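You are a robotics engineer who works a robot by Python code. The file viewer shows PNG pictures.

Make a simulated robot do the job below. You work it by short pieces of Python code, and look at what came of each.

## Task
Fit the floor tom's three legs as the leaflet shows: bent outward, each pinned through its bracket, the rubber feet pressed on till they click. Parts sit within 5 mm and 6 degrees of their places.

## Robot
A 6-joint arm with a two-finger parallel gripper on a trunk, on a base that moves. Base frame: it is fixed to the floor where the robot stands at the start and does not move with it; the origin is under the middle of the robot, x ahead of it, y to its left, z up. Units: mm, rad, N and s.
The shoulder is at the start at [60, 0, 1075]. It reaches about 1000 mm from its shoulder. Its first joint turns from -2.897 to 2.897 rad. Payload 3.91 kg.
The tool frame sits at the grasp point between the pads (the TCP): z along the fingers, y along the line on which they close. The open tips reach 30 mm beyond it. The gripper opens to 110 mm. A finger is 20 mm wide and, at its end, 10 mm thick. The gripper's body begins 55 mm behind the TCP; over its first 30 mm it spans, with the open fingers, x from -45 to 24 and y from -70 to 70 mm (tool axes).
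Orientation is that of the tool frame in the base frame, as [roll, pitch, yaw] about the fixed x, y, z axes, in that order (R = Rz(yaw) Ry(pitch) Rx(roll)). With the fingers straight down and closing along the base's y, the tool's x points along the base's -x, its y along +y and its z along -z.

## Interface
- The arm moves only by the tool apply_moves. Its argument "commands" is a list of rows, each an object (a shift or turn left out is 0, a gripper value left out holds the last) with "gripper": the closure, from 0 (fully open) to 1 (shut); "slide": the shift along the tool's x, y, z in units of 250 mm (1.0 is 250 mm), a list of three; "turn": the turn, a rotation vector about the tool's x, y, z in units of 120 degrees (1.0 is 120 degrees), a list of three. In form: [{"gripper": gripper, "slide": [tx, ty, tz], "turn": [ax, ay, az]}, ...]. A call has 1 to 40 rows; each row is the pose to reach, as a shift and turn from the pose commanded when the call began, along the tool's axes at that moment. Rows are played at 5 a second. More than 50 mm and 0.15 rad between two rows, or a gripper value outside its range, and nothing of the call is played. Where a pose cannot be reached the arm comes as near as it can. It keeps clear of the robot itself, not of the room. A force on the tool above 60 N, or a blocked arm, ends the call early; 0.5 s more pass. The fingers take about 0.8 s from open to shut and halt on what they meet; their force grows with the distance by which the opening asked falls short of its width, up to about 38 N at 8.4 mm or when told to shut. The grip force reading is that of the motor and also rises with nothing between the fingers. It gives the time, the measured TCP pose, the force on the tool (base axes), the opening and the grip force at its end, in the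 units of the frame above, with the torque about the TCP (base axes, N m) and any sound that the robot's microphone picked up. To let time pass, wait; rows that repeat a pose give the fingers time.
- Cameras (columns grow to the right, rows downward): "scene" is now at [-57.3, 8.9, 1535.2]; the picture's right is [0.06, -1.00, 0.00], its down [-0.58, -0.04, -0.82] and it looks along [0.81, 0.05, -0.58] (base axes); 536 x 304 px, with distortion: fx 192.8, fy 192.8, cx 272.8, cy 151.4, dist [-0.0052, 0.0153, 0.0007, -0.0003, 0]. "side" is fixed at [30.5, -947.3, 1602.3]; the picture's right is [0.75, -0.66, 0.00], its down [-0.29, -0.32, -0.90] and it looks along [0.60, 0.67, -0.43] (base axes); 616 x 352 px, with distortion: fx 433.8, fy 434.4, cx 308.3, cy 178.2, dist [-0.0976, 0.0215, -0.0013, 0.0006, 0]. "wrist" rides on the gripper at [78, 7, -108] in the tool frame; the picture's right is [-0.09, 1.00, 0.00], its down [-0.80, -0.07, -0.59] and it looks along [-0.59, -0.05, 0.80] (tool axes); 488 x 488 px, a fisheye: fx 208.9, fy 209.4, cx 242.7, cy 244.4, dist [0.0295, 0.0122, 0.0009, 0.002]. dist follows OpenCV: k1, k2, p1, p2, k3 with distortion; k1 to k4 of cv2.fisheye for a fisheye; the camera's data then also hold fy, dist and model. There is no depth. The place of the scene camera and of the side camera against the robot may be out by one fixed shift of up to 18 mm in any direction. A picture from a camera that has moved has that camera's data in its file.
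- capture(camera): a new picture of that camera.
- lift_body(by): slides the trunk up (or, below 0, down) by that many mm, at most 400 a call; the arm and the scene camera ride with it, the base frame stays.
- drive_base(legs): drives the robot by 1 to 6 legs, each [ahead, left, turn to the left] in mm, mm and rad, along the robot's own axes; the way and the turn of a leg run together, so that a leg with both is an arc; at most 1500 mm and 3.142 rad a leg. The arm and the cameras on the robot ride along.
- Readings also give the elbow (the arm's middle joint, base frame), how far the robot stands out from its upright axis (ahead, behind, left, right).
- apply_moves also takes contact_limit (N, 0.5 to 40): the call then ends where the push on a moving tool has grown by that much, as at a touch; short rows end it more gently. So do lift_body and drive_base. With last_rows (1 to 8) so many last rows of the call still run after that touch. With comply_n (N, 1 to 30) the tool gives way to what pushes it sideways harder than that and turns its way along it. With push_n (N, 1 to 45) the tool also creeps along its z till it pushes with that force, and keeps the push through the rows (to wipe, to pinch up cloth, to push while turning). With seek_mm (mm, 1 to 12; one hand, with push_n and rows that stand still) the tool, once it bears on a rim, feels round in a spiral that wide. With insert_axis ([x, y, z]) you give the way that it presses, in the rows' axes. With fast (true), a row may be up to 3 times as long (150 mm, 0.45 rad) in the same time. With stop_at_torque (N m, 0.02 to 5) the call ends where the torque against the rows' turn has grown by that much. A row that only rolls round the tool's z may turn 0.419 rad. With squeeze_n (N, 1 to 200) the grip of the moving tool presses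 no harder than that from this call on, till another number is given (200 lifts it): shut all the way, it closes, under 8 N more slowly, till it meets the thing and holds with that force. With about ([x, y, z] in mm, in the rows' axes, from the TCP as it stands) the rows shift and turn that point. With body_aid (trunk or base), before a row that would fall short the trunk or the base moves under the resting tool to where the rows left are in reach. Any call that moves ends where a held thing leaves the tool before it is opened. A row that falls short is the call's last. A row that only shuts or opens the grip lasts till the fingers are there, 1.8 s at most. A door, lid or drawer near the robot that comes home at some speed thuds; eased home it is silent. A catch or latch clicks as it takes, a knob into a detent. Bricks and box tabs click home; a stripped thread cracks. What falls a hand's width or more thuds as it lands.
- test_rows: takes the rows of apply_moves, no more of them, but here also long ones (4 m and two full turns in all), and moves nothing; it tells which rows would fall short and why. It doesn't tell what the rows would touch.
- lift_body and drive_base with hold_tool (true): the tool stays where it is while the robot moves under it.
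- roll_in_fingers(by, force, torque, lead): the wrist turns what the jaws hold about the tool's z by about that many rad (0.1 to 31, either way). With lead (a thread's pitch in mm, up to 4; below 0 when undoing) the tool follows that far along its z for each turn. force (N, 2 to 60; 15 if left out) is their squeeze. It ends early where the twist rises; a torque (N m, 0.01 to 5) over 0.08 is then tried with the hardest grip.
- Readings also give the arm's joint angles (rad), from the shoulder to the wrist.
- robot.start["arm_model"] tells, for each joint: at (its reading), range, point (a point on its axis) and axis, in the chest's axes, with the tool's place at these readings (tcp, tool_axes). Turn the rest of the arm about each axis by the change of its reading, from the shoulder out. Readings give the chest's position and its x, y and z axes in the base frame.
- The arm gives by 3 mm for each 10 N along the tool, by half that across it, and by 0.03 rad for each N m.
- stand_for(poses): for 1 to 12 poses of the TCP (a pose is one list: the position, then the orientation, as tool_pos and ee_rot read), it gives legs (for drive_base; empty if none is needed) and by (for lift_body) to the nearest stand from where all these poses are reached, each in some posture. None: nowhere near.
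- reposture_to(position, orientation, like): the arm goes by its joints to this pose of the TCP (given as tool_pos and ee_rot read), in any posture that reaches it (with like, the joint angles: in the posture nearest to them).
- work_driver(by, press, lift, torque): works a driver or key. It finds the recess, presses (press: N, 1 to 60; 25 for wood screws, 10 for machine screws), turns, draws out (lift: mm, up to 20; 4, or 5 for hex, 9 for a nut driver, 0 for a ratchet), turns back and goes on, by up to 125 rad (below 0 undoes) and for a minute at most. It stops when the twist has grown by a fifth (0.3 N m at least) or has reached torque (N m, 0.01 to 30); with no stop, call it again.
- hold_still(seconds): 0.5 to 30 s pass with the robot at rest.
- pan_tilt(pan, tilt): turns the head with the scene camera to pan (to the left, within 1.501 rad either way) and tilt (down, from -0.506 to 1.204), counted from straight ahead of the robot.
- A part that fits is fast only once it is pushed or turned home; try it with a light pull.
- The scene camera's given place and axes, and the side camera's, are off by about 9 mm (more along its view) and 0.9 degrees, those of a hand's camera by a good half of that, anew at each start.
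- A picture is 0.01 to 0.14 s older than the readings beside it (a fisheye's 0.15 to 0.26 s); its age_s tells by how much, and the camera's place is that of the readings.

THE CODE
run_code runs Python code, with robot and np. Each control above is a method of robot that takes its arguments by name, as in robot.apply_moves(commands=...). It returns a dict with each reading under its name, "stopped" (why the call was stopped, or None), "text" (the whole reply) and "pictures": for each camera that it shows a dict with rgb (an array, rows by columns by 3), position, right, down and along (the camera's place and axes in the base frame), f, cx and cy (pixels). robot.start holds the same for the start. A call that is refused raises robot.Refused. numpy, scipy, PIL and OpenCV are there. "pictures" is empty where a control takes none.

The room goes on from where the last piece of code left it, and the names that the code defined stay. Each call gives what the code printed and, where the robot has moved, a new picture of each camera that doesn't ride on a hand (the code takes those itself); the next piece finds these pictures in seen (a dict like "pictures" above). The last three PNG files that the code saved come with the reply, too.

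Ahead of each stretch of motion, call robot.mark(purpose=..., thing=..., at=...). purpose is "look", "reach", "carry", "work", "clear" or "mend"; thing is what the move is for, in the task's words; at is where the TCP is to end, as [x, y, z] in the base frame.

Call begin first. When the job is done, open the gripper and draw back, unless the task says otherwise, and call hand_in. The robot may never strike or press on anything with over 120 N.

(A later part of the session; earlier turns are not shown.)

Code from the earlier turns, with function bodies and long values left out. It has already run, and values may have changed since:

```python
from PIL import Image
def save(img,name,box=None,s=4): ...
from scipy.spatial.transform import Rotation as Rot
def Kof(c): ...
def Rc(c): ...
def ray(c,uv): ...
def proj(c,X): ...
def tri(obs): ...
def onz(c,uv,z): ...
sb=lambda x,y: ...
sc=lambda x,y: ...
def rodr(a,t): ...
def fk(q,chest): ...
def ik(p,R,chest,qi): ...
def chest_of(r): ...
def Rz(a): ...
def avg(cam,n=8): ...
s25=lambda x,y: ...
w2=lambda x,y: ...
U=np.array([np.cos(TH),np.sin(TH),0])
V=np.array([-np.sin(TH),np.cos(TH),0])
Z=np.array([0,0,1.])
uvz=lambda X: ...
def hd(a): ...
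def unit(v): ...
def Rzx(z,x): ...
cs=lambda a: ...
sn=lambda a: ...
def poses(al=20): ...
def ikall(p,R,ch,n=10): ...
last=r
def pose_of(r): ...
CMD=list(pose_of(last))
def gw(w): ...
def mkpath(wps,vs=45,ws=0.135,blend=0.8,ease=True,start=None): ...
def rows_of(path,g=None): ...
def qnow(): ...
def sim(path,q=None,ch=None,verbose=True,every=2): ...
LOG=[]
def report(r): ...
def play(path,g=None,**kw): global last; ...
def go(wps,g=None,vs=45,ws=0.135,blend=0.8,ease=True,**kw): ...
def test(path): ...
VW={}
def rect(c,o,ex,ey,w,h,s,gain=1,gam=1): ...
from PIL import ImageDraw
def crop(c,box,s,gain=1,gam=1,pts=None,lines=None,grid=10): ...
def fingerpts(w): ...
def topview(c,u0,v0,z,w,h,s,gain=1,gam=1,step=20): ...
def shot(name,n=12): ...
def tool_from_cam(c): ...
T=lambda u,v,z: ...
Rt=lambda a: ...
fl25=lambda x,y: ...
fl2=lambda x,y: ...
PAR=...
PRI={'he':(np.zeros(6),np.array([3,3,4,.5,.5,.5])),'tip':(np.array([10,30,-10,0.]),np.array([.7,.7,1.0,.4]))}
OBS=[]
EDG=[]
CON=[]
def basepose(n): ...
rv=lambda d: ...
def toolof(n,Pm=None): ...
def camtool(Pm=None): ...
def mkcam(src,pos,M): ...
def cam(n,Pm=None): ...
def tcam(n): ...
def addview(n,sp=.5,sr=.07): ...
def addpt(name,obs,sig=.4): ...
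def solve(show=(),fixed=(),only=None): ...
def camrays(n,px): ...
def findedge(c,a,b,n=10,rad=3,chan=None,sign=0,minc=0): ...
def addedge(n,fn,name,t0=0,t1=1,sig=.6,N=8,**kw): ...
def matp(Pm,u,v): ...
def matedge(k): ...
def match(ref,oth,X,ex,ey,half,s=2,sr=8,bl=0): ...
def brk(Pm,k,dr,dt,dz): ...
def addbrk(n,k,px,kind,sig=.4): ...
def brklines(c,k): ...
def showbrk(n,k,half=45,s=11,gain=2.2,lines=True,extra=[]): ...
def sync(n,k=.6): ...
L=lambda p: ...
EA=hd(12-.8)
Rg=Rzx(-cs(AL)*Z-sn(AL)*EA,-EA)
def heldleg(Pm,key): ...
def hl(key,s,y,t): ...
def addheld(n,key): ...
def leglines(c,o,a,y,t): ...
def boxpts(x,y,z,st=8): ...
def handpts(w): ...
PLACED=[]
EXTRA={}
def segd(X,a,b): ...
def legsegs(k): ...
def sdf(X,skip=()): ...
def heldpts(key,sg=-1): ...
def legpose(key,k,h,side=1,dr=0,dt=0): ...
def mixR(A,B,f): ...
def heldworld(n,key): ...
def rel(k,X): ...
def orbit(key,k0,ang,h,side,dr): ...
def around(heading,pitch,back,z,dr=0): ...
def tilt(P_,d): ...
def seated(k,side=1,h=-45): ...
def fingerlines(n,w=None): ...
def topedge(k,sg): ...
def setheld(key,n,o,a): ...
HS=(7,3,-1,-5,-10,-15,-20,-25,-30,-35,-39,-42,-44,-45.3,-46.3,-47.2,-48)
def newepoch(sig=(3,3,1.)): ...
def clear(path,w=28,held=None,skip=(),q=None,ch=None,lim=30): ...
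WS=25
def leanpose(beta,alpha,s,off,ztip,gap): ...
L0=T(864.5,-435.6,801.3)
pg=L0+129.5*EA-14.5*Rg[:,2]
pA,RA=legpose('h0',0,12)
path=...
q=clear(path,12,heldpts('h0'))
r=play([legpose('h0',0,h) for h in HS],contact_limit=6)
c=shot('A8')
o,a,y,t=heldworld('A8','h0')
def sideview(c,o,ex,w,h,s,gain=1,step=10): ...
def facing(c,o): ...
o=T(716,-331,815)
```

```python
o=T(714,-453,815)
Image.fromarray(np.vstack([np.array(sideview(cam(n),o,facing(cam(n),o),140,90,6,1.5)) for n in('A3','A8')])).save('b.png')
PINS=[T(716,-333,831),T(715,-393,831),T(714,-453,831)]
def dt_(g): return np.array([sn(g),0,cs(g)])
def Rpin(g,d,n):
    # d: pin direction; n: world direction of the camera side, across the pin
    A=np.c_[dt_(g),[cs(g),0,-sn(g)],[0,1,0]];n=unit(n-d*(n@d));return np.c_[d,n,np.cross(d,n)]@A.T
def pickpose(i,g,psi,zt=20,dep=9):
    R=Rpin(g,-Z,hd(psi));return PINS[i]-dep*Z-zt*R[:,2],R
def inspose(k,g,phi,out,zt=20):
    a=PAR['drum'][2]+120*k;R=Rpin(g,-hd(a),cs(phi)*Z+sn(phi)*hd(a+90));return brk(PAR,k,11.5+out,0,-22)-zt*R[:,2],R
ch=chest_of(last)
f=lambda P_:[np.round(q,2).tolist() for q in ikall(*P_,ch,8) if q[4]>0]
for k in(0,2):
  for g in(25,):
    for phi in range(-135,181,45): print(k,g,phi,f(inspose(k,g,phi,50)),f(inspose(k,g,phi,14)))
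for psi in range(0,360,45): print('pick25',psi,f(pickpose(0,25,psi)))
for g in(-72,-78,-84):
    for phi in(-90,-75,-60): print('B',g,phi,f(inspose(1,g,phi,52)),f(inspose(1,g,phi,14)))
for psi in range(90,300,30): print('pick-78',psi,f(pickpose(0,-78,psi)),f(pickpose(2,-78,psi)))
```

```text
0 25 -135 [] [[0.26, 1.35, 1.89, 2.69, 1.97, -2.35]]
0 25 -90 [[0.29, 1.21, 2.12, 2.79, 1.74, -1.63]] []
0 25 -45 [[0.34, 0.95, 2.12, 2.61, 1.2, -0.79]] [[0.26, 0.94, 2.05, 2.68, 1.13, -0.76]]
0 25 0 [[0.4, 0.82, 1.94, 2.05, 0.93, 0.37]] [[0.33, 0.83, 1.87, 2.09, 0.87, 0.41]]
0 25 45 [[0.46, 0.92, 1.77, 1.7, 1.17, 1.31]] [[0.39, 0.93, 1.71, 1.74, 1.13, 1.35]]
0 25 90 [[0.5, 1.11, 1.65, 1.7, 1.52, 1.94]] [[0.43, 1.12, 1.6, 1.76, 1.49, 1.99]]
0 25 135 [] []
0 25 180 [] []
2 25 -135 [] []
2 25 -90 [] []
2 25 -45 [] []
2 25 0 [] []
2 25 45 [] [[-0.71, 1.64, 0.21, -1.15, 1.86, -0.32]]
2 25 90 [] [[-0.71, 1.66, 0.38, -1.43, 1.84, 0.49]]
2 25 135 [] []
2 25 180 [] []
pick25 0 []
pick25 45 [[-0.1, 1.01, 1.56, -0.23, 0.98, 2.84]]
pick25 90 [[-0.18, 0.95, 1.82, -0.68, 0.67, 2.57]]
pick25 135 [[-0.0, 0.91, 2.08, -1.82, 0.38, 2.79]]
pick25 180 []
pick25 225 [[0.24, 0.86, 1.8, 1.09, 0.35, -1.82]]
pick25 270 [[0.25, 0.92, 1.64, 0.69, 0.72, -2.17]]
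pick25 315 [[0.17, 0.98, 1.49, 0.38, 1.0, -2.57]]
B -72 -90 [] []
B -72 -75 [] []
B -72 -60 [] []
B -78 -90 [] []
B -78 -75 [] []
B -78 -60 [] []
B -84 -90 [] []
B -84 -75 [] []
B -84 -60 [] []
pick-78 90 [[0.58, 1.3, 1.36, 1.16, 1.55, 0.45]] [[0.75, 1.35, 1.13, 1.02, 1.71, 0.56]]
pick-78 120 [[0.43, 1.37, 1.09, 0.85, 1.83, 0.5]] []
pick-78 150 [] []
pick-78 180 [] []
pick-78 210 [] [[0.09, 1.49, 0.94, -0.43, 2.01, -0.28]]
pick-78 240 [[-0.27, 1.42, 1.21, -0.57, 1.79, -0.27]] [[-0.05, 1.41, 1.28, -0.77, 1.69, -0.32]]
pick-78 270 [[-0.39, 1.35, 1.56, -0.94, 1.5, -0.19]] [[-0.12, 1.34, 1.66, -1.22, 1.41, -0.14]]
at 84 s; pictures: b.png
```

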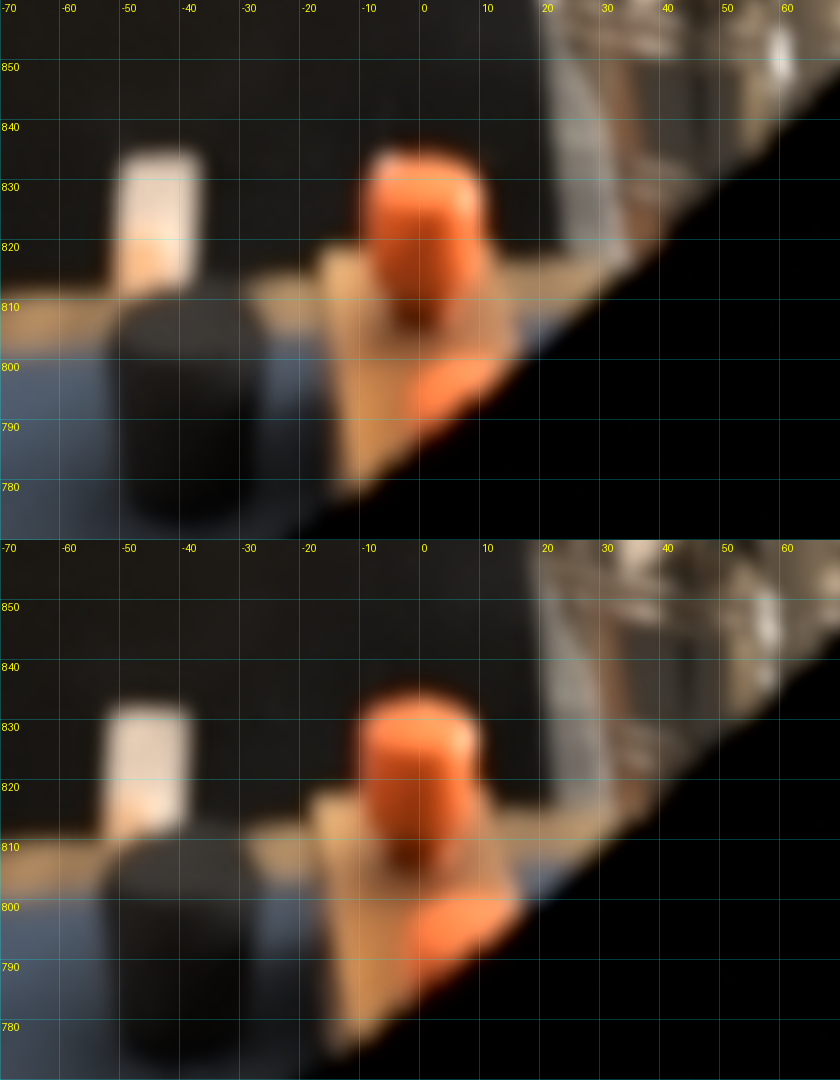

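```python
PINS=[T(716,-333,829.5),T(715,-393,829.5),T(714,-453,829.5)]
f2=lambda P_,ch=ch:[np.round(q,2).tolist() for q in ikall(*P_,ch,8)]
for g in(-72,-76,-80,-84):
    for phi in(80,90,105,120): print('B',g,phi,f2(inspose(1,g,phi,50)),f2(inspose(1,g,phi,14)))
for g in(-60,-76):
    for phi in(-90,-120,-150): print('C',g,phi,f(inspose(2,g,phi,50)),f(inspose(2,g,phi,14)))
    for phi in(90,120,150,180): print('A',g,phi,f(inspose(0,g,phi,50)),f(inspose(0,g,phi,14)))
for phi in(45,90): print('C45',phi,f(inspose(2,45,phi,50)),f(inspose(2,45,phi,14)))
for psi in (-75,-50,-25,12,45,70,90): print('pick-76',psi,f2(pickpose(0,-76,psi)),f2(pickpose(2,-76,psi)))
```

```text
B -72 80 [] []
B -72 90 [] []
B -72 105 [] []
B -72 120 [] []
B -76 80 [] []
B -76 90 [] [[0.26, 1.8, 0.07, -1.56, -1.53, -0.3]]
B -76 105 [] [[0.27, 1.66, 0.21, -1.81, -1.48, -0.22]]
B -76 120 [] [[0.19, 1.51, 0.06, 1.06, 1.5, -2.96], [0.27, 1.62, 0.14, -2.07, -1.48, -0.03]]
B -80 80 [] [[0.24, 1.78, 0.22, -1.36, -1.52, -0.48], [0.27, 1.68, 0.09, 1.76, 1.51, 2.9]]
B -80 90 [] [[0.26, 1.68, 0.35, -1.52, -1.47, -0.46], [0.26, 1.59, 0.17, 1.59, 1.46, 2.95]]
B -80 105 [] [[0.27, 1.57, 0.41, -1.77, -1.38, -0.34]]
B -80 120 [] [[0.26, 1.51, 0.37, -2.05, -1.35, -0.14]]
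B -84 80 [] [[0.23, 1.7, 0.41, -1.31, -1.48, -0.59], [0.27, 1.62, 0.22, 1.78, 1.46, 2.82]]
B -84 90 [] [[0.25, 1.61, 0.5, -1.47, -1.4, -0.55], [0.26, 1.54, 0.28, 1.62, 1.4, 2.88]]
B -84 105 [[0.28, 1.69, 0.14, -1.79, -1.35, -0.19]] [[0.26, 1.51, 0.56, -1.72, -1.29, -0.42]]
B -84 120 [[0.28, 1.65, 0.06, -2.08, -1.37, 0.01]] [[0.26, 1.45, 0.52, -2.01, -1.24, -0.22]]
C -60 -90 [[-0.71, 1.38, 1.08, -1.82, 1.38, -2.23]] [[-0.66, 1.34, 1.19, -1.87, 1.37, -2.15]]
C -60 -120 [[-0.73, 1.24, 1.06, -1.36, 1.12, -2.79]] [[-0.68, 1.2, 1.17, -1.42, 1.07, -2.73]]
C -60 -150 [[-0.71, 1.26, 0.73, -0.76, 1.27, 2.73]] [[-0.67, 1.2, 0.86, -0.79, 1.2, 2.75]]
A -60 90 [[-0.25, 1.17, 2.15, -2.33, 1.7, 1.7]] [[-0.28, 1.16, 2.06, -2.31, 1.62, 1.63]]
A -60 120 [[-0.15, 0.87, 2.2, -2.49, 1.07, 1.8]] [[-0.19, 0.88, 2.11, -2.41, 1.01, 1.74]]
A -60 150 [] [[0.02, 0.69, 2.02, -2.71, 0.31, 2.01]]
A -60 180 [[0.01, 0.61, 1.79, 0.73, 0.37, -1.15]] [[-0.04, 0.65, 1.71, 0.65, 0.37, -1.01]]
C -76 -90 [[-0.63, 1.3, 1.3, -2.17, 1.24, -2.02]] [[-0.57, 1.27, 1.38, -2.23, 1.25, -1.96]]
C -76 -120 [[-0.65, 1.13, 1.3, -1.65, 0.8, -2.56]] [[-0.59, 1.09, 1.38, -1.75, 0.77, -2.48]]
C -76 -150 [[-0.66, 1.12, 0.95, -0.67, 0.93, 2.7]] [[-0.62, 1.08, 1.05, -0.69, 0.86, 2.7]]
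A -76 90 [[-0.42, 1.16, 2.03, -1.89, 1.59, 1.62]] [[-0.43, 1.16, 1.93, -1.89, 1.56, 1.52]]
A -76 120 [[-0.34, 0.85, 2.1, -1.91, 0.99, 1.51]] [[-0.36, 0.88, 2.0, -1.83, 0.98, 1.42]]
A -76 150 [[-0.19, 0.66, 2.06, -1.57, 0.4, 1.11]] [[-0.24, 0.7, 1.95, -1.39, 0.43, 0.96]]
A -76 180 [[-0.09, 0.64, 1.72, 0.18, 0.57, -0.54]] [[-0.13, 0.68, 1.63, 0.15, 0.61, -0.49]]
C45 45 [[-0.75, 1.39, 0.63, -1.03, 1.48, -0.14]] [[-0.71, 1.33, 0.79, -1.06, 1.4, -0.08]]
C45 90 [[-0.75, 1.49, 0.79, -1.58, 1.56, 0.71]] [[-0.71, 1.44, 0.93, -1.61, 1.54, 0.8]]
pick-76 -75 [[-0.41, 1.31, 1.75, -1.19, 1.36, -0.08], [-0.31, 1.27, 1.44, 1.91, -1.45, 2.73]] [[-0.09, 1.31, 1.84, -1.53, 1.33, 0.01], [-0.07, 1.27, 1.52, 1.68, -1.35, 2.77]]
pick-76 -50 [[-0.39, 1.27, 1.68, 1.52, -1.31, 2.95], [-0.35, 1.32, 2.01, -1.75, 1.36, 0.19]] [[0.08, 1.34, 2.06, -2.18, 1.47, 0.21]]
pick-76 -25 [[-0.08, 1.4, 2.18, -2.44, 1.66, 0.28]] []
pick-76 12 [[0.55, 1.45, 2.08, 2.61, 1.65, -0.2]] [[0.88, 1.34, 1.9, 2.28, 1.39, -0.08], [0.51, 1.38, 2.12, -0.5, -1.64, 2.97]]
pick-76 45 [[0.7, 1.3, 1.8, 1.86, 1.32, 0.04]] [[0.9, 1.26, 1.59, 1.59, 1.31, 0.29]]
pick-76 70 [[0.65, 1.26, 1.56, 1.41, 1.36, 0.32]] [[0.93, 1.33, 1.64, -1.97, -1.39, -2.97], [0.83, 1.29, 1.34, 1.22, 1.49, 0.49]]
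pick-76 90 [[0.7, 1.32, 1.66, -2.08, -1.4, -3.0], [0.57, 1.28, 1.37, 1.14, 1.51, 0.45]] [[0.89, 1.37, 1.39, -2.28, -1.57, -2.85], [0.75, 1.34, 1.14, 1.0, 1.68, 0.56]]
at 84 s; pictures: none, as the robot has not moved
```

```python
G=-70
FEET=[T(757,-331,807),T(753,-451,807),T(678,-392,807)]
EXTRA.clear()
for i,p in enumerate(FEET):EXTRA['foot%d'%i]=(p-Z*20,p-Z*7,14)
for i,p in enumerate(PINS):EXTRA['pin%d'%i]=(p-Z*20,p-Z*6,10)
for du in(-10,10):EXTRA['block%d'%du]=(T(716+du,-308,800),T(714+du,-478,800),6)
CMD[0],CMD[1]=legpose('h0',0,-45);p0,R0_=CMD
Pk=pickpose(0,G,-74,dep=7);pre=(Pk[0]-42*Pk[1][:,2]+6*Z,Pk[1])
Rm=inspose(0,G,105,50)[1]
wps=[(p0-50*R0_[:,2],R0_),([765,-35,1030],mixR(R0_,Rm,.5)),([745,-65,965],Rm),([750,-85,895],mixR(Rm,Pk[1],.6)),pre]
path=[(p0,R0_)]+mkpath(wps,blend=.9,vs=28,ws=.14);q=clear(path,32,lim=35);test(path)
clear([Pk],32,q=q)
rows=rows_of(path,gw(32))
for rw in rows[:3]:rw['gripper']=gw(26)
def playrows(rows,path,**kw):
    global last
    r=robot.apply_moves(commands=rows,**kw);last=r;LOG.append(r);CMD[0],CMD[1]=path[-1];report(r)
    if r['stopped']: CMD[0],CMD[1]=pose_of(r)
    return r
```

```text
rows 27 ikerr 0.0 maxstep 0.17 qend [-0.5   1.21  1.77 -1.1   1.29 -0.15] min|q5| 1.12 margin [2.24 0.85 0.46 0.99 0.56 0.38]
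   {('body', 'drum'): (5.1, 0), ('body', 'lug'): (28.5, 0), ('cam', 'drum'): (31.7, 0), ('fing', 'drum'): (6.3, 0), ('fing', 'leg0'): (7.5, 0), ('fing', 'lug'): (30.1, 5), ('fing', 'pin0'): (27.3, 26), ('fing', 'block-10'): (26.0, 26), ('fing', 'block10'): (25.7, 26), ('fing', 'foot0'): (34.1, 26)}
every row is in reach
rows 1 ikerr 0.0 maxstep 0.11 qend [-0.4   1.25  1.79 -1.21  1.25 -0.09] min|q5| 1.25 margin [2.47 0.81 0.86 1.65 0.75 2.91]
   {('body', 'table'): (24.9, 0), ('fing', 'table'): (28.7, 0), ('fing', 'foot0'): (4.6, 0), ('fing', 'pin0'): (6.0, 0), ('fing', 'block-10'): (5.0, 0), ('fing', 'block10'): (5.8, 0)}
at 84 s; pictures: scene, side
```

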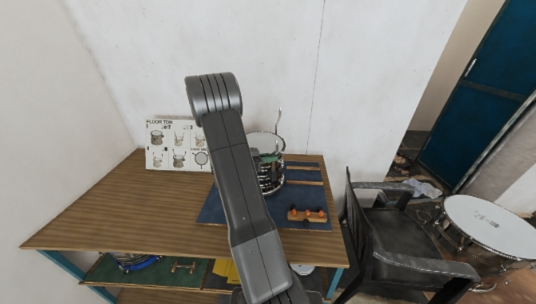

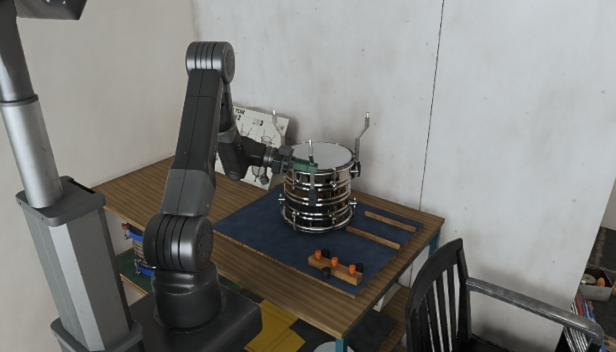

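```python
robot.mark(purpose='reach',thing='first pin',at=L(Pk[0]))
r=playrows(rows,path)
c=shot('P1');addview('P1');sync('P1',.8)
save(c['rgb'],'a.png',None,2)
o=PINS[0]-10*Z;sideview(cam('P1'),o,facing(cam('P1'),o),100,70,10,1.2,5).save('b.png')
topview(cam('P1'),716,-385,829.5,180,110,6,step=10).save('c.png')
```

```text
t 90.4 pos [ 755.  -119.4  848.8] dp [ 1.471  1.454 -0.905] drot(deg) [-0.15  0.25 -0.53]
  F [-0.8, -0.9, 0.8] T [0.02, -0.02, -0.05] w 32.5 gf 0.0 q [-0.494, 1.208, 0.0, 1.763, -1.084, 1.3, -0.164] chest [281.0, -216.6, 1075.8] STOP: None
  >> joints allow a turn about the tool's z of: [3.142, -2.793]
sync [ 0.7  1.4 -0.4] [-0.17  0.21 -0.55]
at 90 s; pictures: scene, side, a.png, b.png, c.png
```

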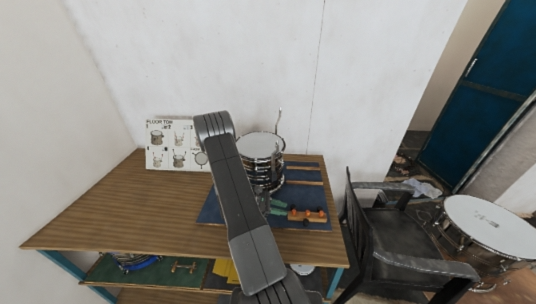

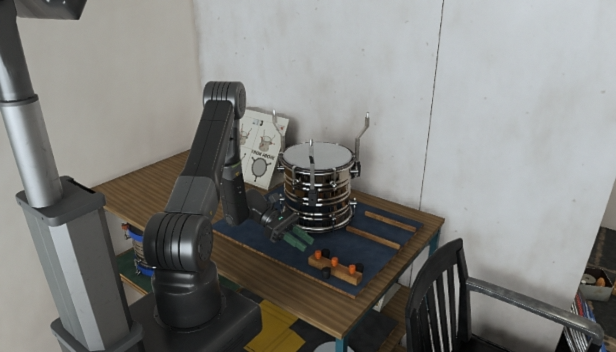

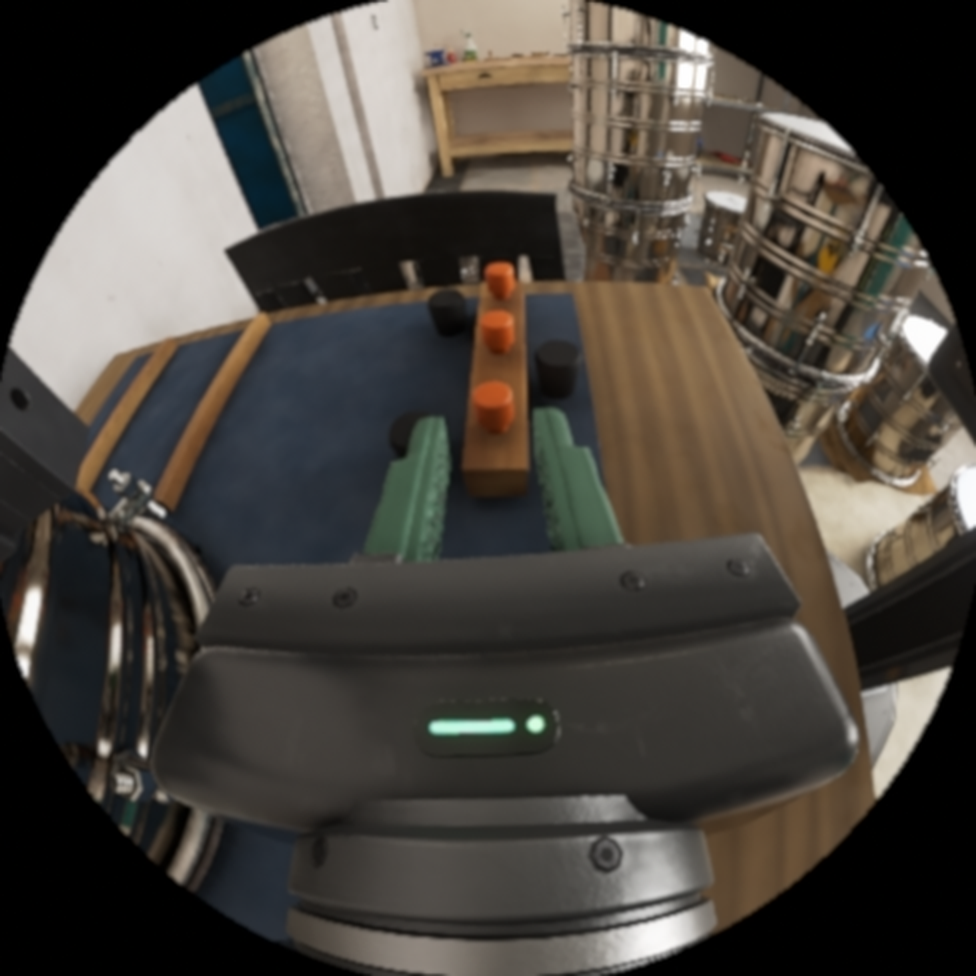

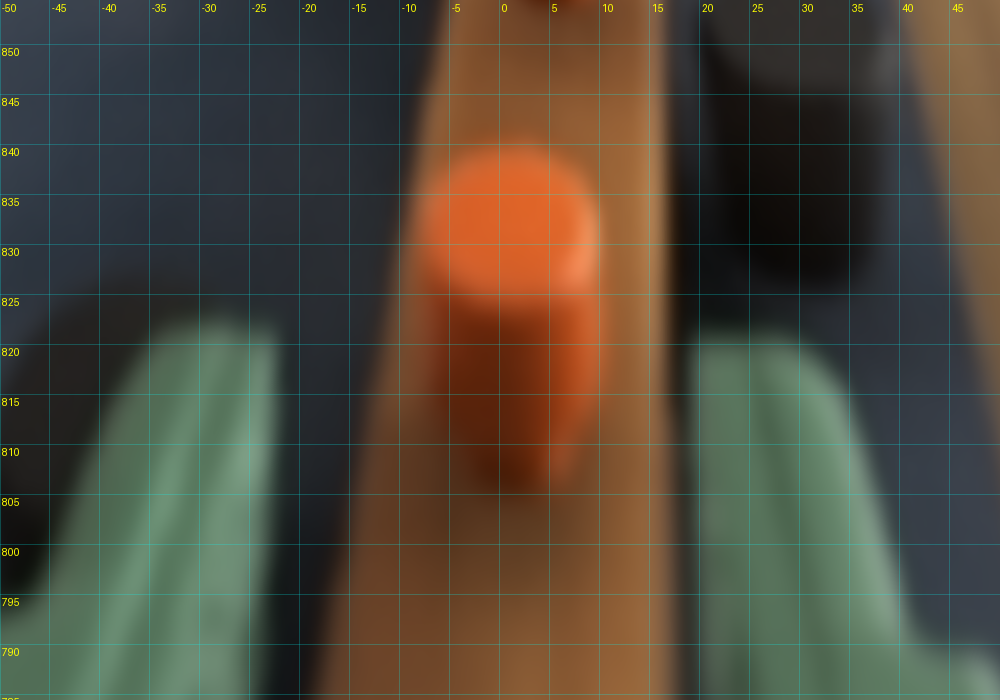

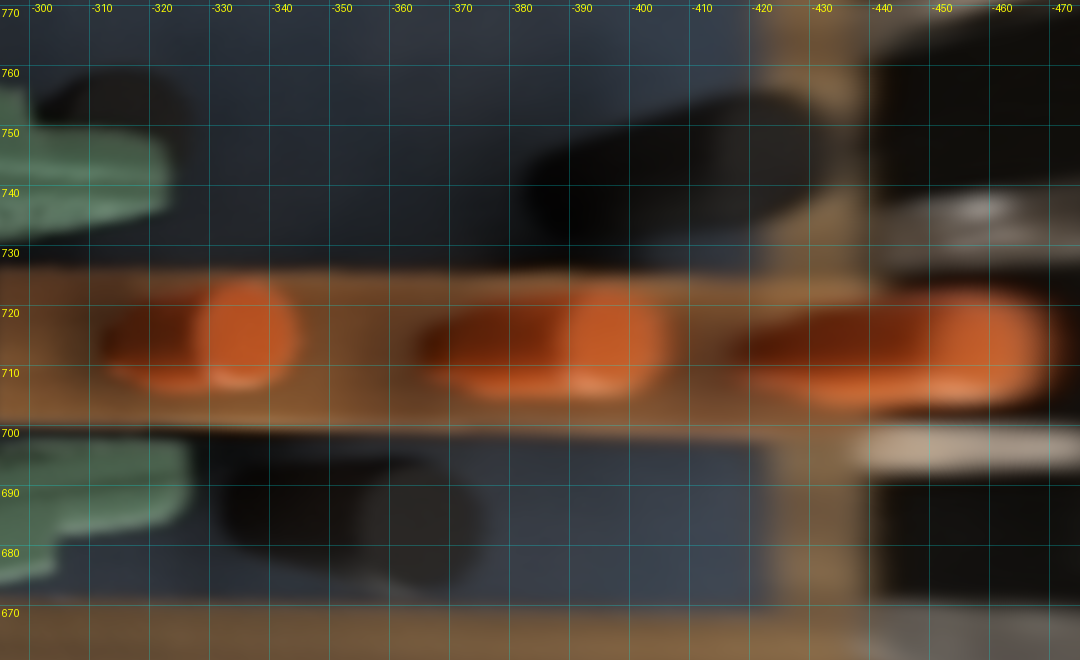

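```python
pj=lambda n,X:(n,proj(cam(n),X))
o=T(714,-453,815)
addpt('pin0',[pj('P1',T(715,-336,829.5)),pj('A1',T(716,-333,834))],.4)
addpt('pin1',[pj('P1',T(713.8,-397,829.5)),pj('A1',T(714.8,-392.7,834))],.4)
addpt('pin2',[pj('P1',T(713,-460,829.5)),pj('A3',o+.5*facing(cam('A3'),o)+15*Z),pj('A8',o-.3*facing(cam('A8'),o)+14.7*Z)],.5)
addpt('ft0',[pj('P1',T(748.5,-316.5,829.5)),pj('A1',T(755.5,-328.5,834))],.7)
addpt('ft1',[pj('P1',T(744.5,-424.5,829.5)),pj('A1',T(752.5,-440.8,834))],.5)
CON.append(lambda Pm:np.r_[(Pm['p_pin0']+Pm['p_pin2']-2*Pm['p_pin1'])/.7,(Pm['p_pin0'][2]-Pm['p_pin1'][2])/.1,(Pm['p_ft0'][2]-Pm['p_ft1'][2])/.1])
showbrk('P1',0,half=40,s=11,gain=2.2).save('a.png')
solve(show=['he','drum','brk','v_P1'],fixed=['legz'])
for k in('pin0','pin1','pin2','ft0','ft1'):print(k,uvz(PAR['p_'+k]))
PINS=[PAR['p_pin%d'%i].copy() for i in range(3)]
FEET=[PAR['p_ft0'].copy(),PAR['p_ft1'].copy(),onz(cam('P1'),proj(cam('P1'),T(683,-365.5,829.5)),PAR['p_ft0'][2])];print(uvz(FEET[2]))
CMD[0],CMD[1]=toolof('P1')
Pk=pickpose(0,G,-74,dep=6)
r=go([(Pk[0]-15*Pk[1][:,2]+Z,Pk[1]),Pk],vs=16,blend=.3)
c=shot('P2');addview('P2')
r=play([Pk],g=1.0)
c=shot('P3');addview('P3')
Image.fromarray(np.hstack([np.array(crop(VW[n],(205,190,285,285),8)) for n in('P2','P3')])).save('b.png')
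```

```text
P1 0 box (np.int64(-67), np.int64(162)) s 11
rms 0.5570253498819575 539 outliers [('C1', 'mat5', np.float64(-0.09), np.float64(1.29)), ('C1', 'mat3', np.float64(0.52), np.float64(1.49))]
he [-1.63  1.12 -1.21 -0.04  0.   -0.02] +- [0.25 0.56 0.43 0.12 0.08 0.06]
drum [ 970.09   38.34 -139.4   152.52  956.99] +- [0.35 0.58 0.28 0.28 0.43]
brk [11.96 11.48 11.79 44.11 23.77] +- [0.12 0.15 0.21 0.32 0.97]
v_P1 [ 0.43  0.3  -0.33  0.03  0.    0.02] +- [0.5  0.52 0.54 0.07 0.07 0.07]
pin0 [ 715.426 -334.14   830.014]
pin1 [ 714.338 -394.67   830.015]
pin2 [ 713.371 -455.241  830.095]
ft0 [ 755.963 -333.969  809.325]
ft1 [ 751.912 -456.35   809.328]
[ 679.74  -391.523  809.325]
t 91.6 pos [ 762.  -161.9  830.9] dp [-2.084 -1.873  0.046] drot(deg) [ 0.13 -0.1   0.39]
  F [0.4, 0.2, -0.4] T [0.03, 0.02, -0.01] w 32.5 gf 0.1 q [-0.393, 1.244, 0.0, 1.81, -1.222, 1.248, -0.082] chest [281.1, -216.9, 1075.8] STOP: None
  >> joints allow a turn about the tool's z of: [2.967, -2.793]
t 92.4 pos [ 764.2 -162.1  832. ] dp [ 0.116 -2.073  1.146] drot(deg) [ 0.13 -0.08  0.27]
  F [1.7, 0.6, 0.3] T [-0.01, -0.04, 0.01] w 16.6 gf 37.6 q [-0.391, 1.244, 0.0, 1.808, -1.223, 1.25, -0.086] chest [281.1, -216.9, 1075.9] STOP: None
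  >> mean force: [0.48, 0.12, 0.17]
  >> joints allow a turn about the tool's z of: [2.967, -2.793]
at 92 s; pictures: scene, side, a.png, b.png
```

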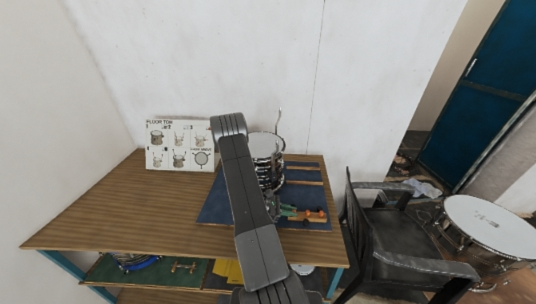

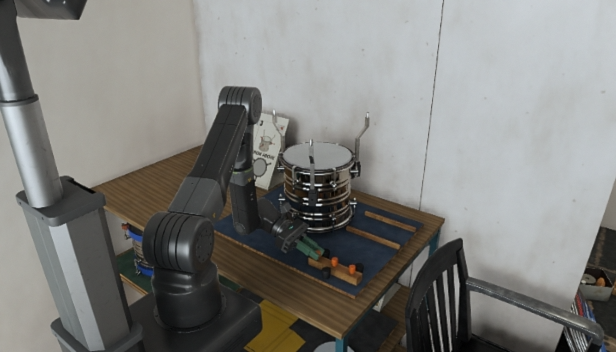

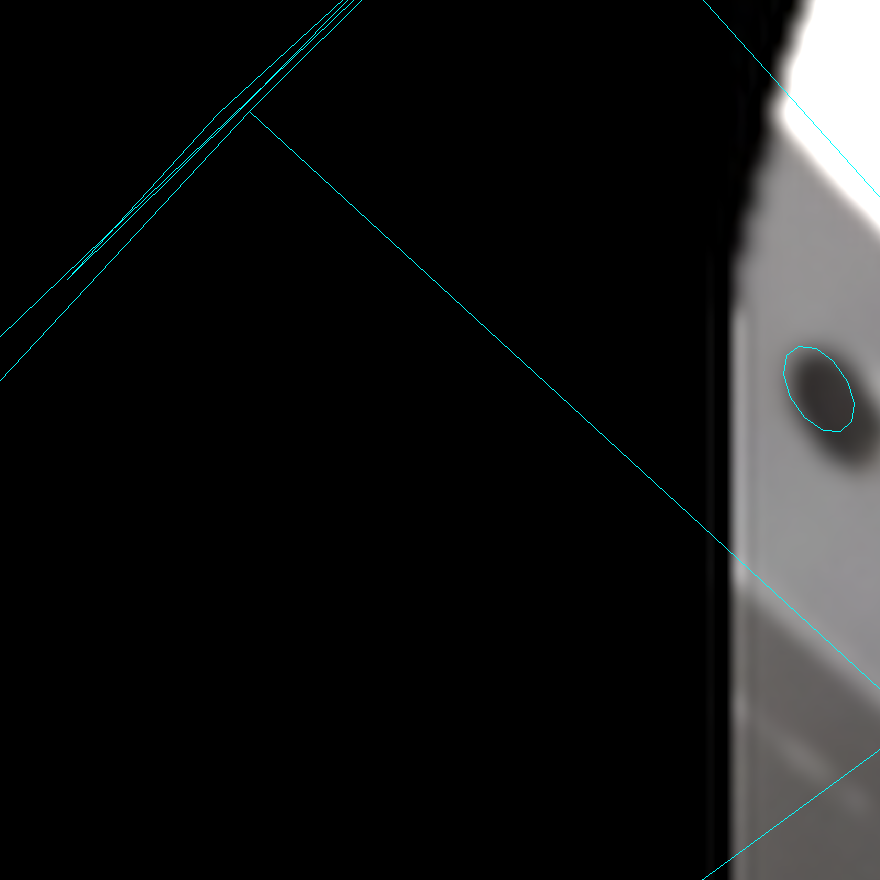

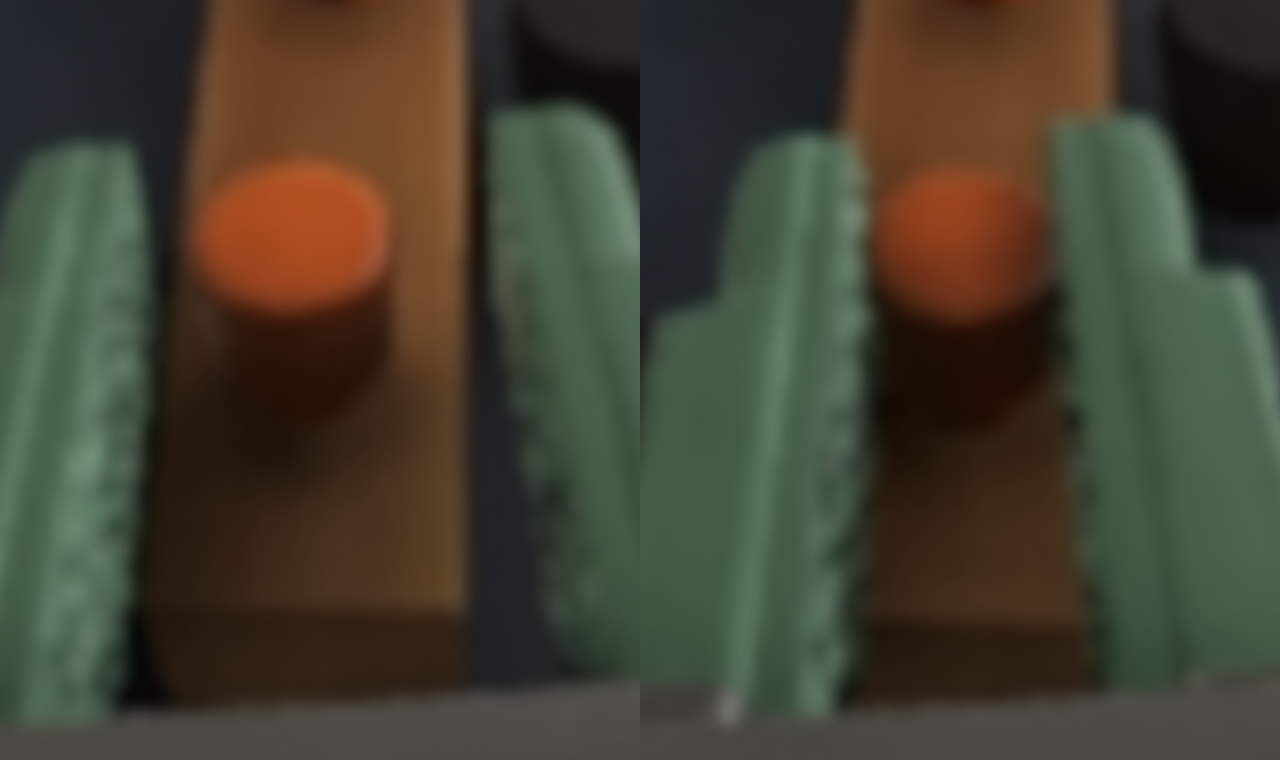

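```python
robot.mark(purpose='carry',thing='first pin into the near bracket',at=L(inspose(0,G,105,14)[0]))
r=play([(Pk[0]+Z*h,Pk[1]) for h in(3,8,15,23,32,41,48,52)])
c=shot('P4');addview('P4')
def setpin(key,n,top):
    p,R=toolof(n);t=R.T@(top-p);d=R.T@(-Z);print('top',t,'d',d)
    PAR[key]=np.array([t[0],0,t[2],np.degrees(np.arctan2(d[0],d[2])),0]);PRI[key]=(PAR[key].copy(),np.array([.8,.25,.8,1.5,.5]))
def heldpin(Pm,key):
    h=Pm[key];return h[:3],unit([sn(h[3]),sn(h[4]),cs(h[3])])
PROF=[(0,8.5),(14,8.5),(21,5),(21,2),(44,2)]
def pinlines(c,top,d,prof=None):
    e1=unit(np.cross(d,top-c['position']));e2=np.cross(d,e1);prof=prof or PROF
    return [proj(c,np.array([top+s*d+r_*(cs(a)*e1+sn(a)*e2) for a in range(0,361,15)])) for s,r_ in prof]+[proj(c,np.array([top+s*d+sg*r_*e1 for s,r_ in prof])) for sg in(-1,1)]
setpin('q0','P3',PINS[0])
c=tcam('P4')
Image.fromarray(np.hstack([np.array(crop(c,(215,195,275,285),11,gain=1.5,lines=l)) for l in(None,pinlines(c,*heldpin(PAR,'q0')))])).save('b.png')
save(c['rgb'],'a.png',None,2)
Sn=avg('side');crop(Sn,(285,215,350,275),14).save('c.png')
```

```text
t 94.5 pos [ 763.7 -162.3  884. ] dp [-0.384 -2.273  1.146] drot(deg) [-0.01 -0.03  0.23]
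  F [0.2, -0.2, -1.6] T [0.0, -0.01, -0.03] w 16.6 gf 38.4 q [-0.393, 1.117, 0.0, 1.862, -1.199, 1.276, -0.159] chest [280.9, -216.9, 1075.8] STOP: None
  >> joints allow a turn about the tool's z of: [3.142, -2.793]
top [ 4.006 -0.259 16.49 ] d [-0.94   0.003  0.342]
at 95 s; pictures: scene, side, b.png, a.png, c.png
```

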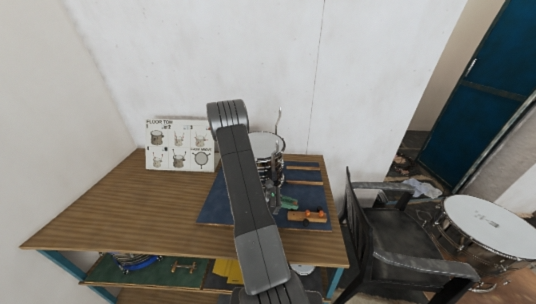

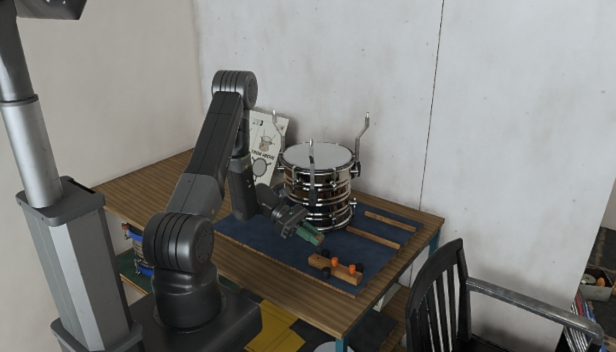

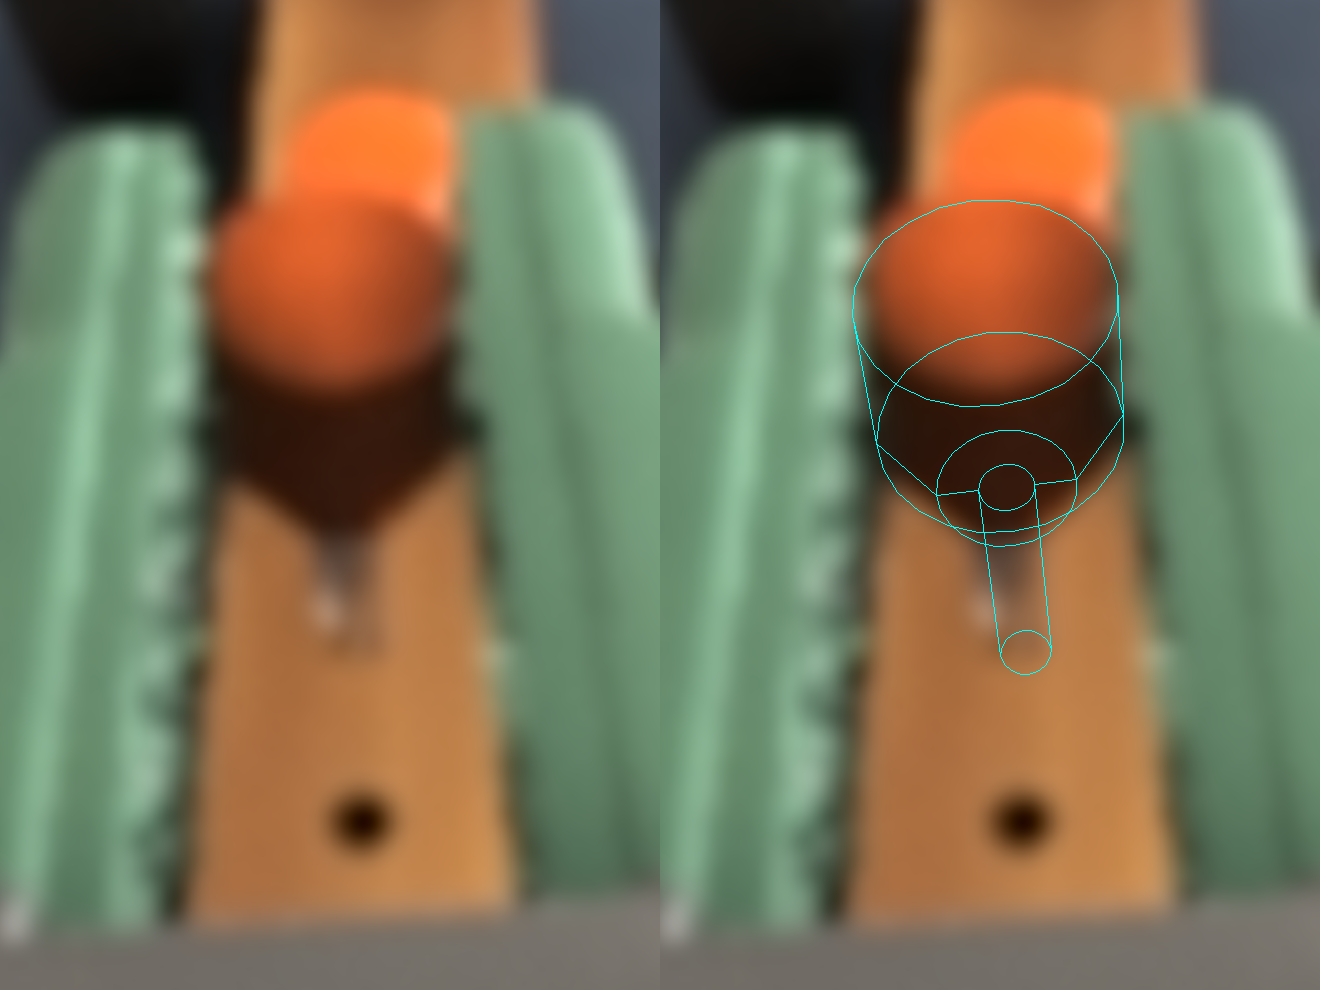

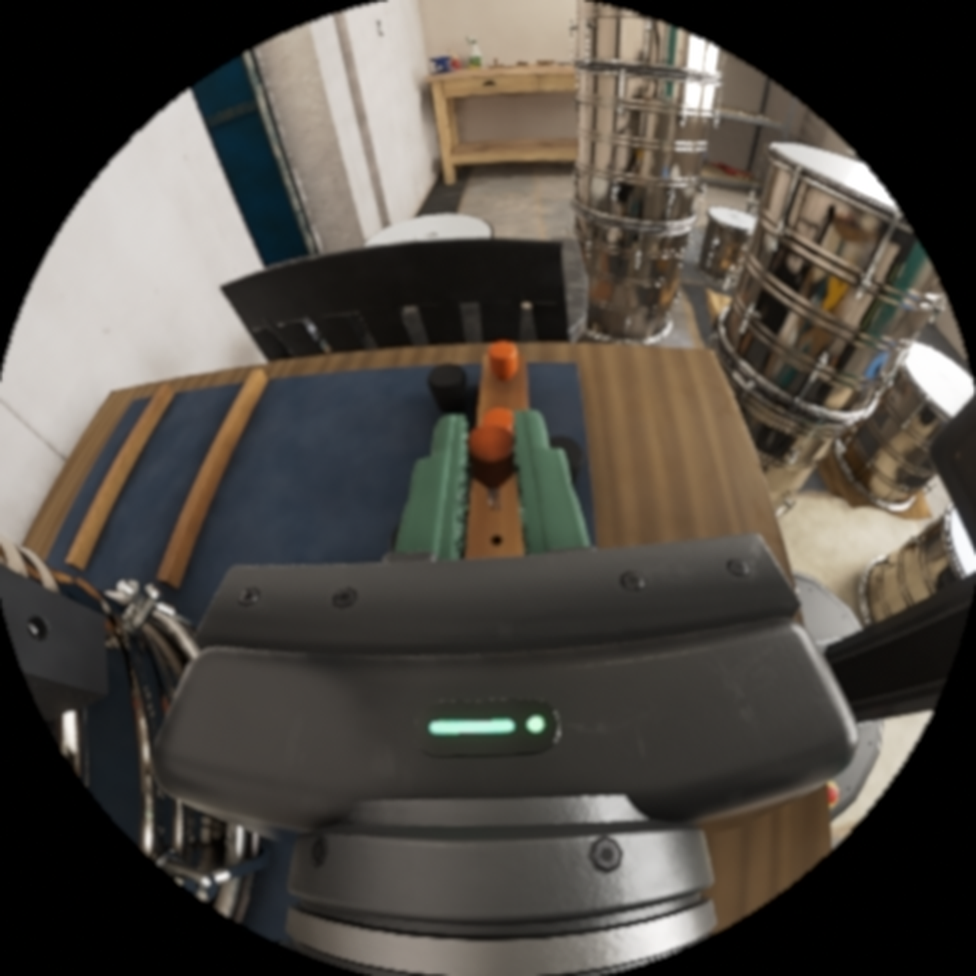

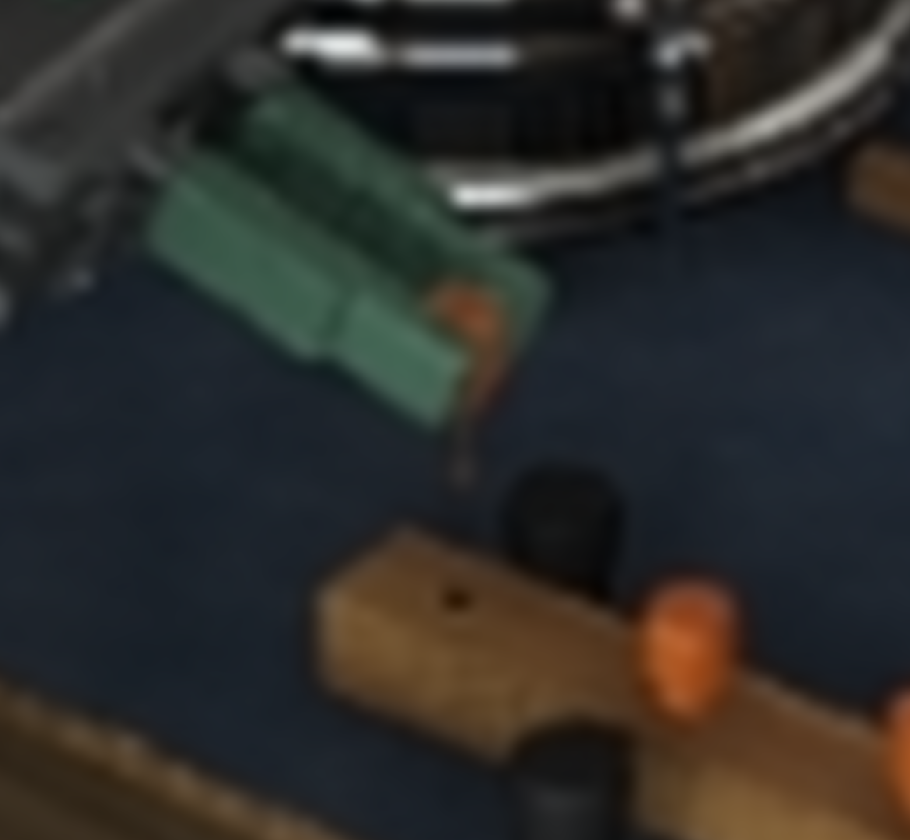

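```python
def darkblob(c,p,rad=6):
    x0,y0=int(round(p[0]))-rad,int(round(p[1]))-rad;g=c['fl'][y0:y0+2*rad+1,max(x0,0):x0+2*rad+1].mean(2);x0=max(x0,0)
    w=np.clip(np.median(np.r_[g[0],g[-1],g[:,0],g[:,-1]])-g,0,None);w=np.clip(w-.3*w.max(),0,.3*w.max());yy,xx=np.mgrid[:g.shape[0],:g.shape[1]]
    return np.array([x0+(w*xx).sum()/w.sum(),y0+(w*yy).sum()/w.sum()])
b1=darkblob(VW['P1'],(9,199),8);b4=darkblob(VW['P4'],(18.5,314),8);print(b1,b4)
addbrk('P1',0,b1,'pin',.7);addbrk('P4',0,[18.5,313.8],'pin',.7)
def pinpt(key,s): 
    def fn(Pm): t,d=heldpin(Pm,key);return t+s*d
    return fn
OBS.append(('tool',pinpt('q0',0),np.array([215+331/11,195+293/11]),.3,'pintop'))
EDG.append(('tool',lambda Pm:(pinpt('q0',20)(Pm),pinpt('q0',44)(Pm)),camrays('tool',np.array([(347,570),(351,625)])/11+[215,195]),.4,'shaft'))
OBS.append(('P2',lambda Pm:Pm['p_pin0'],np.array([205+293/8,190+237/8]),.3,'pin0'))
OBS.append(('P4',lambda Pm:Pm['p_pin1'],np.array([215+376/11,195+160/11]),.5,'pin1'))
solve(show=['he','drum','brk','q0','v_P1','v_P2','v_P4'],fixed=['legz'])
PL=44.
def pinpose(key,k,phi,gap,dt=0,dz=0):
    t,d=heldpin(PAR,key);a=PAR['drum'][2]+120*k;n_t=unit(np.cross([0,1,0],d));n=cs(phi)*Z+sn(phi)*hd(a+90)
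    R=np.c_[-hd(a),n,np.cross(-hd(a),n)]@np.c_[d,n_t,np.cross(d,n_t)].T
    return brk(PAR,k,PAR['brk'][1]+gap,dt,dz-PAR['brk'][4])-R@(t+PL*d),R
del EXTRA['pin0']
sync('P4',.8)
Pa=pinpose('q0',0,105,9);print(np.degrees(Rot.from_matrix(Pa[1]@inspose(0,G,105,50)[1].T).magnitude()))
path=mkpath([(pinpose('q0',0,105,26)[0]-3*Z,mixR(Pk[1],Pa[1],.92)),Pa],vs=14,ws=.13,blend=.5);q=clear(path,17,lim=35);test(path)
clear([pinpose('q0',0,105,-23)],28,q=q,lim=35)
r=play(path)
c=shot('A9');addview('A9')
def pinworld(n,key):
    p,R=toolof(n);t,d=heldpin(PAR,key);return p+R@t,R@d
def showpin(n,key,k,gain=2):
    c=cam(n);hl_=[proj(c,np.array([brk(PAR,k,PAR['brk'][1],2.5*cs(a),-PAR['brk'][4]+2.5*sn(a)) for a in range(0,361,20)]))]
    t,d=pinworld(n,key);print('tip rel hole',rel(k,t+PL*d)-[PAR['brk'][1],0,-PAR['brk'][4]])
    return Image.fromarray(np.hstack([np.array(crop(c,(215,195,275,285),11,gain=gain,gam=.8,lines=l)) for l in(None,pinlines(c,t,d)+hl_+brklines(c,k)[:-1])]))
showpin('A9','q0',0).save('b.png');save(c['rgb'],'a.png',None,2)
Sn=avg('side');crop(Sn,(280,175,345,235),14,gain=1.5).save('c.png')
```

```text
[  8.911 199.128] [ 19.402 313.118]
rms 0.5799458812949735 574 outliers [('C1', 'mat5', np.float64(-0.08), np.float64(1.29)), ('C1', 'mat3', np.float64(0.52), np.float64(1.49))]
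he [-1.61  1.09 -1.19 -0.04 -0.   -0.03] +- [0.24 0.44 0.39 0.11 0.08 0.06]
drum [ 970.21   38.34 -139.33  152.47  956.93] +- [0.34 0.51 0.24 0.27 0.36]
brk [11.96 11.46 11.79 44.14 24.21] +- [0.12 0.15 0.21 0.31 0.66]
v_P1 [ 0.53  0.21  0.34  0.08 -0.02  0.01] +- [0.42 0.39 0.44 0.09 0.07 0.07]
v_P2 [ 0.33  0.25 -0.1   0.    0.    0.  ] +- [0.41 0.45 0.46 0.07 0.07 0.07]
v_P4 [-0.83 -0.33 -0.57 -0.05  0.01  0.01] +- [0.56 0.44 0.55 0.08 0.07 0.07]
q0 [  4.33   0.09  16.72 -70.16  -1.05] +- [0.53 0.21 0.73 1.51 0.51]
sync [-0.7 -1.9  0.8] [-0.01 -0.06  0.27]
1.062962986499875
rows 14 ikerr 0.0 maxstep 0.16 qend [-0.34  1.    2.12 -2.08  1.31  1.63] min|q5| 1.1 margin [2.46 0.95 0.51 0.78 0.69 1.37]
   {('body', 'brk0'): (23.8, 3), ('fing', 'brk0'): (29.9, 13)}
every row is in reach
rows 1 ikerr 0.0 maxstep 0.09 qend [-0.36  1.01  2.03 -2.04  1.28  1.56] min|q5| 1.28 margin [2.51 1.05 0.62 0.82 0.73 1.45]
   {('body', 'lug'): (33.6, 0), ('fing', 'drum'): (33.0, 0), ('fing', 'brk0'): (-0.3, 0), ('fing', 'leg0'): (10.0, 0)}
t 97.7 pos [794.9 -91.8 938.6] dp [ 1.24  -0.307  1.314] drot(deg) [ 0.2  -0.09  0.24]
  F [0.1, 0.0, 0.1] T [0.01, 0.0, -0.02] w 16.5 gf 37.6 q [-0.333, 1.0, 0.0, 2.124, -2.093, 1.309, 1.632] chest [280.8, -217.1, 1075.9] STOP: None
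  >> joints allow a turn about the tool's z of: [1.222, -4.538]
tip rel hole [ 8.658 -0.617  1.205]
at 98 s; pictures: scene, side, b.png, a.png, c.png
```

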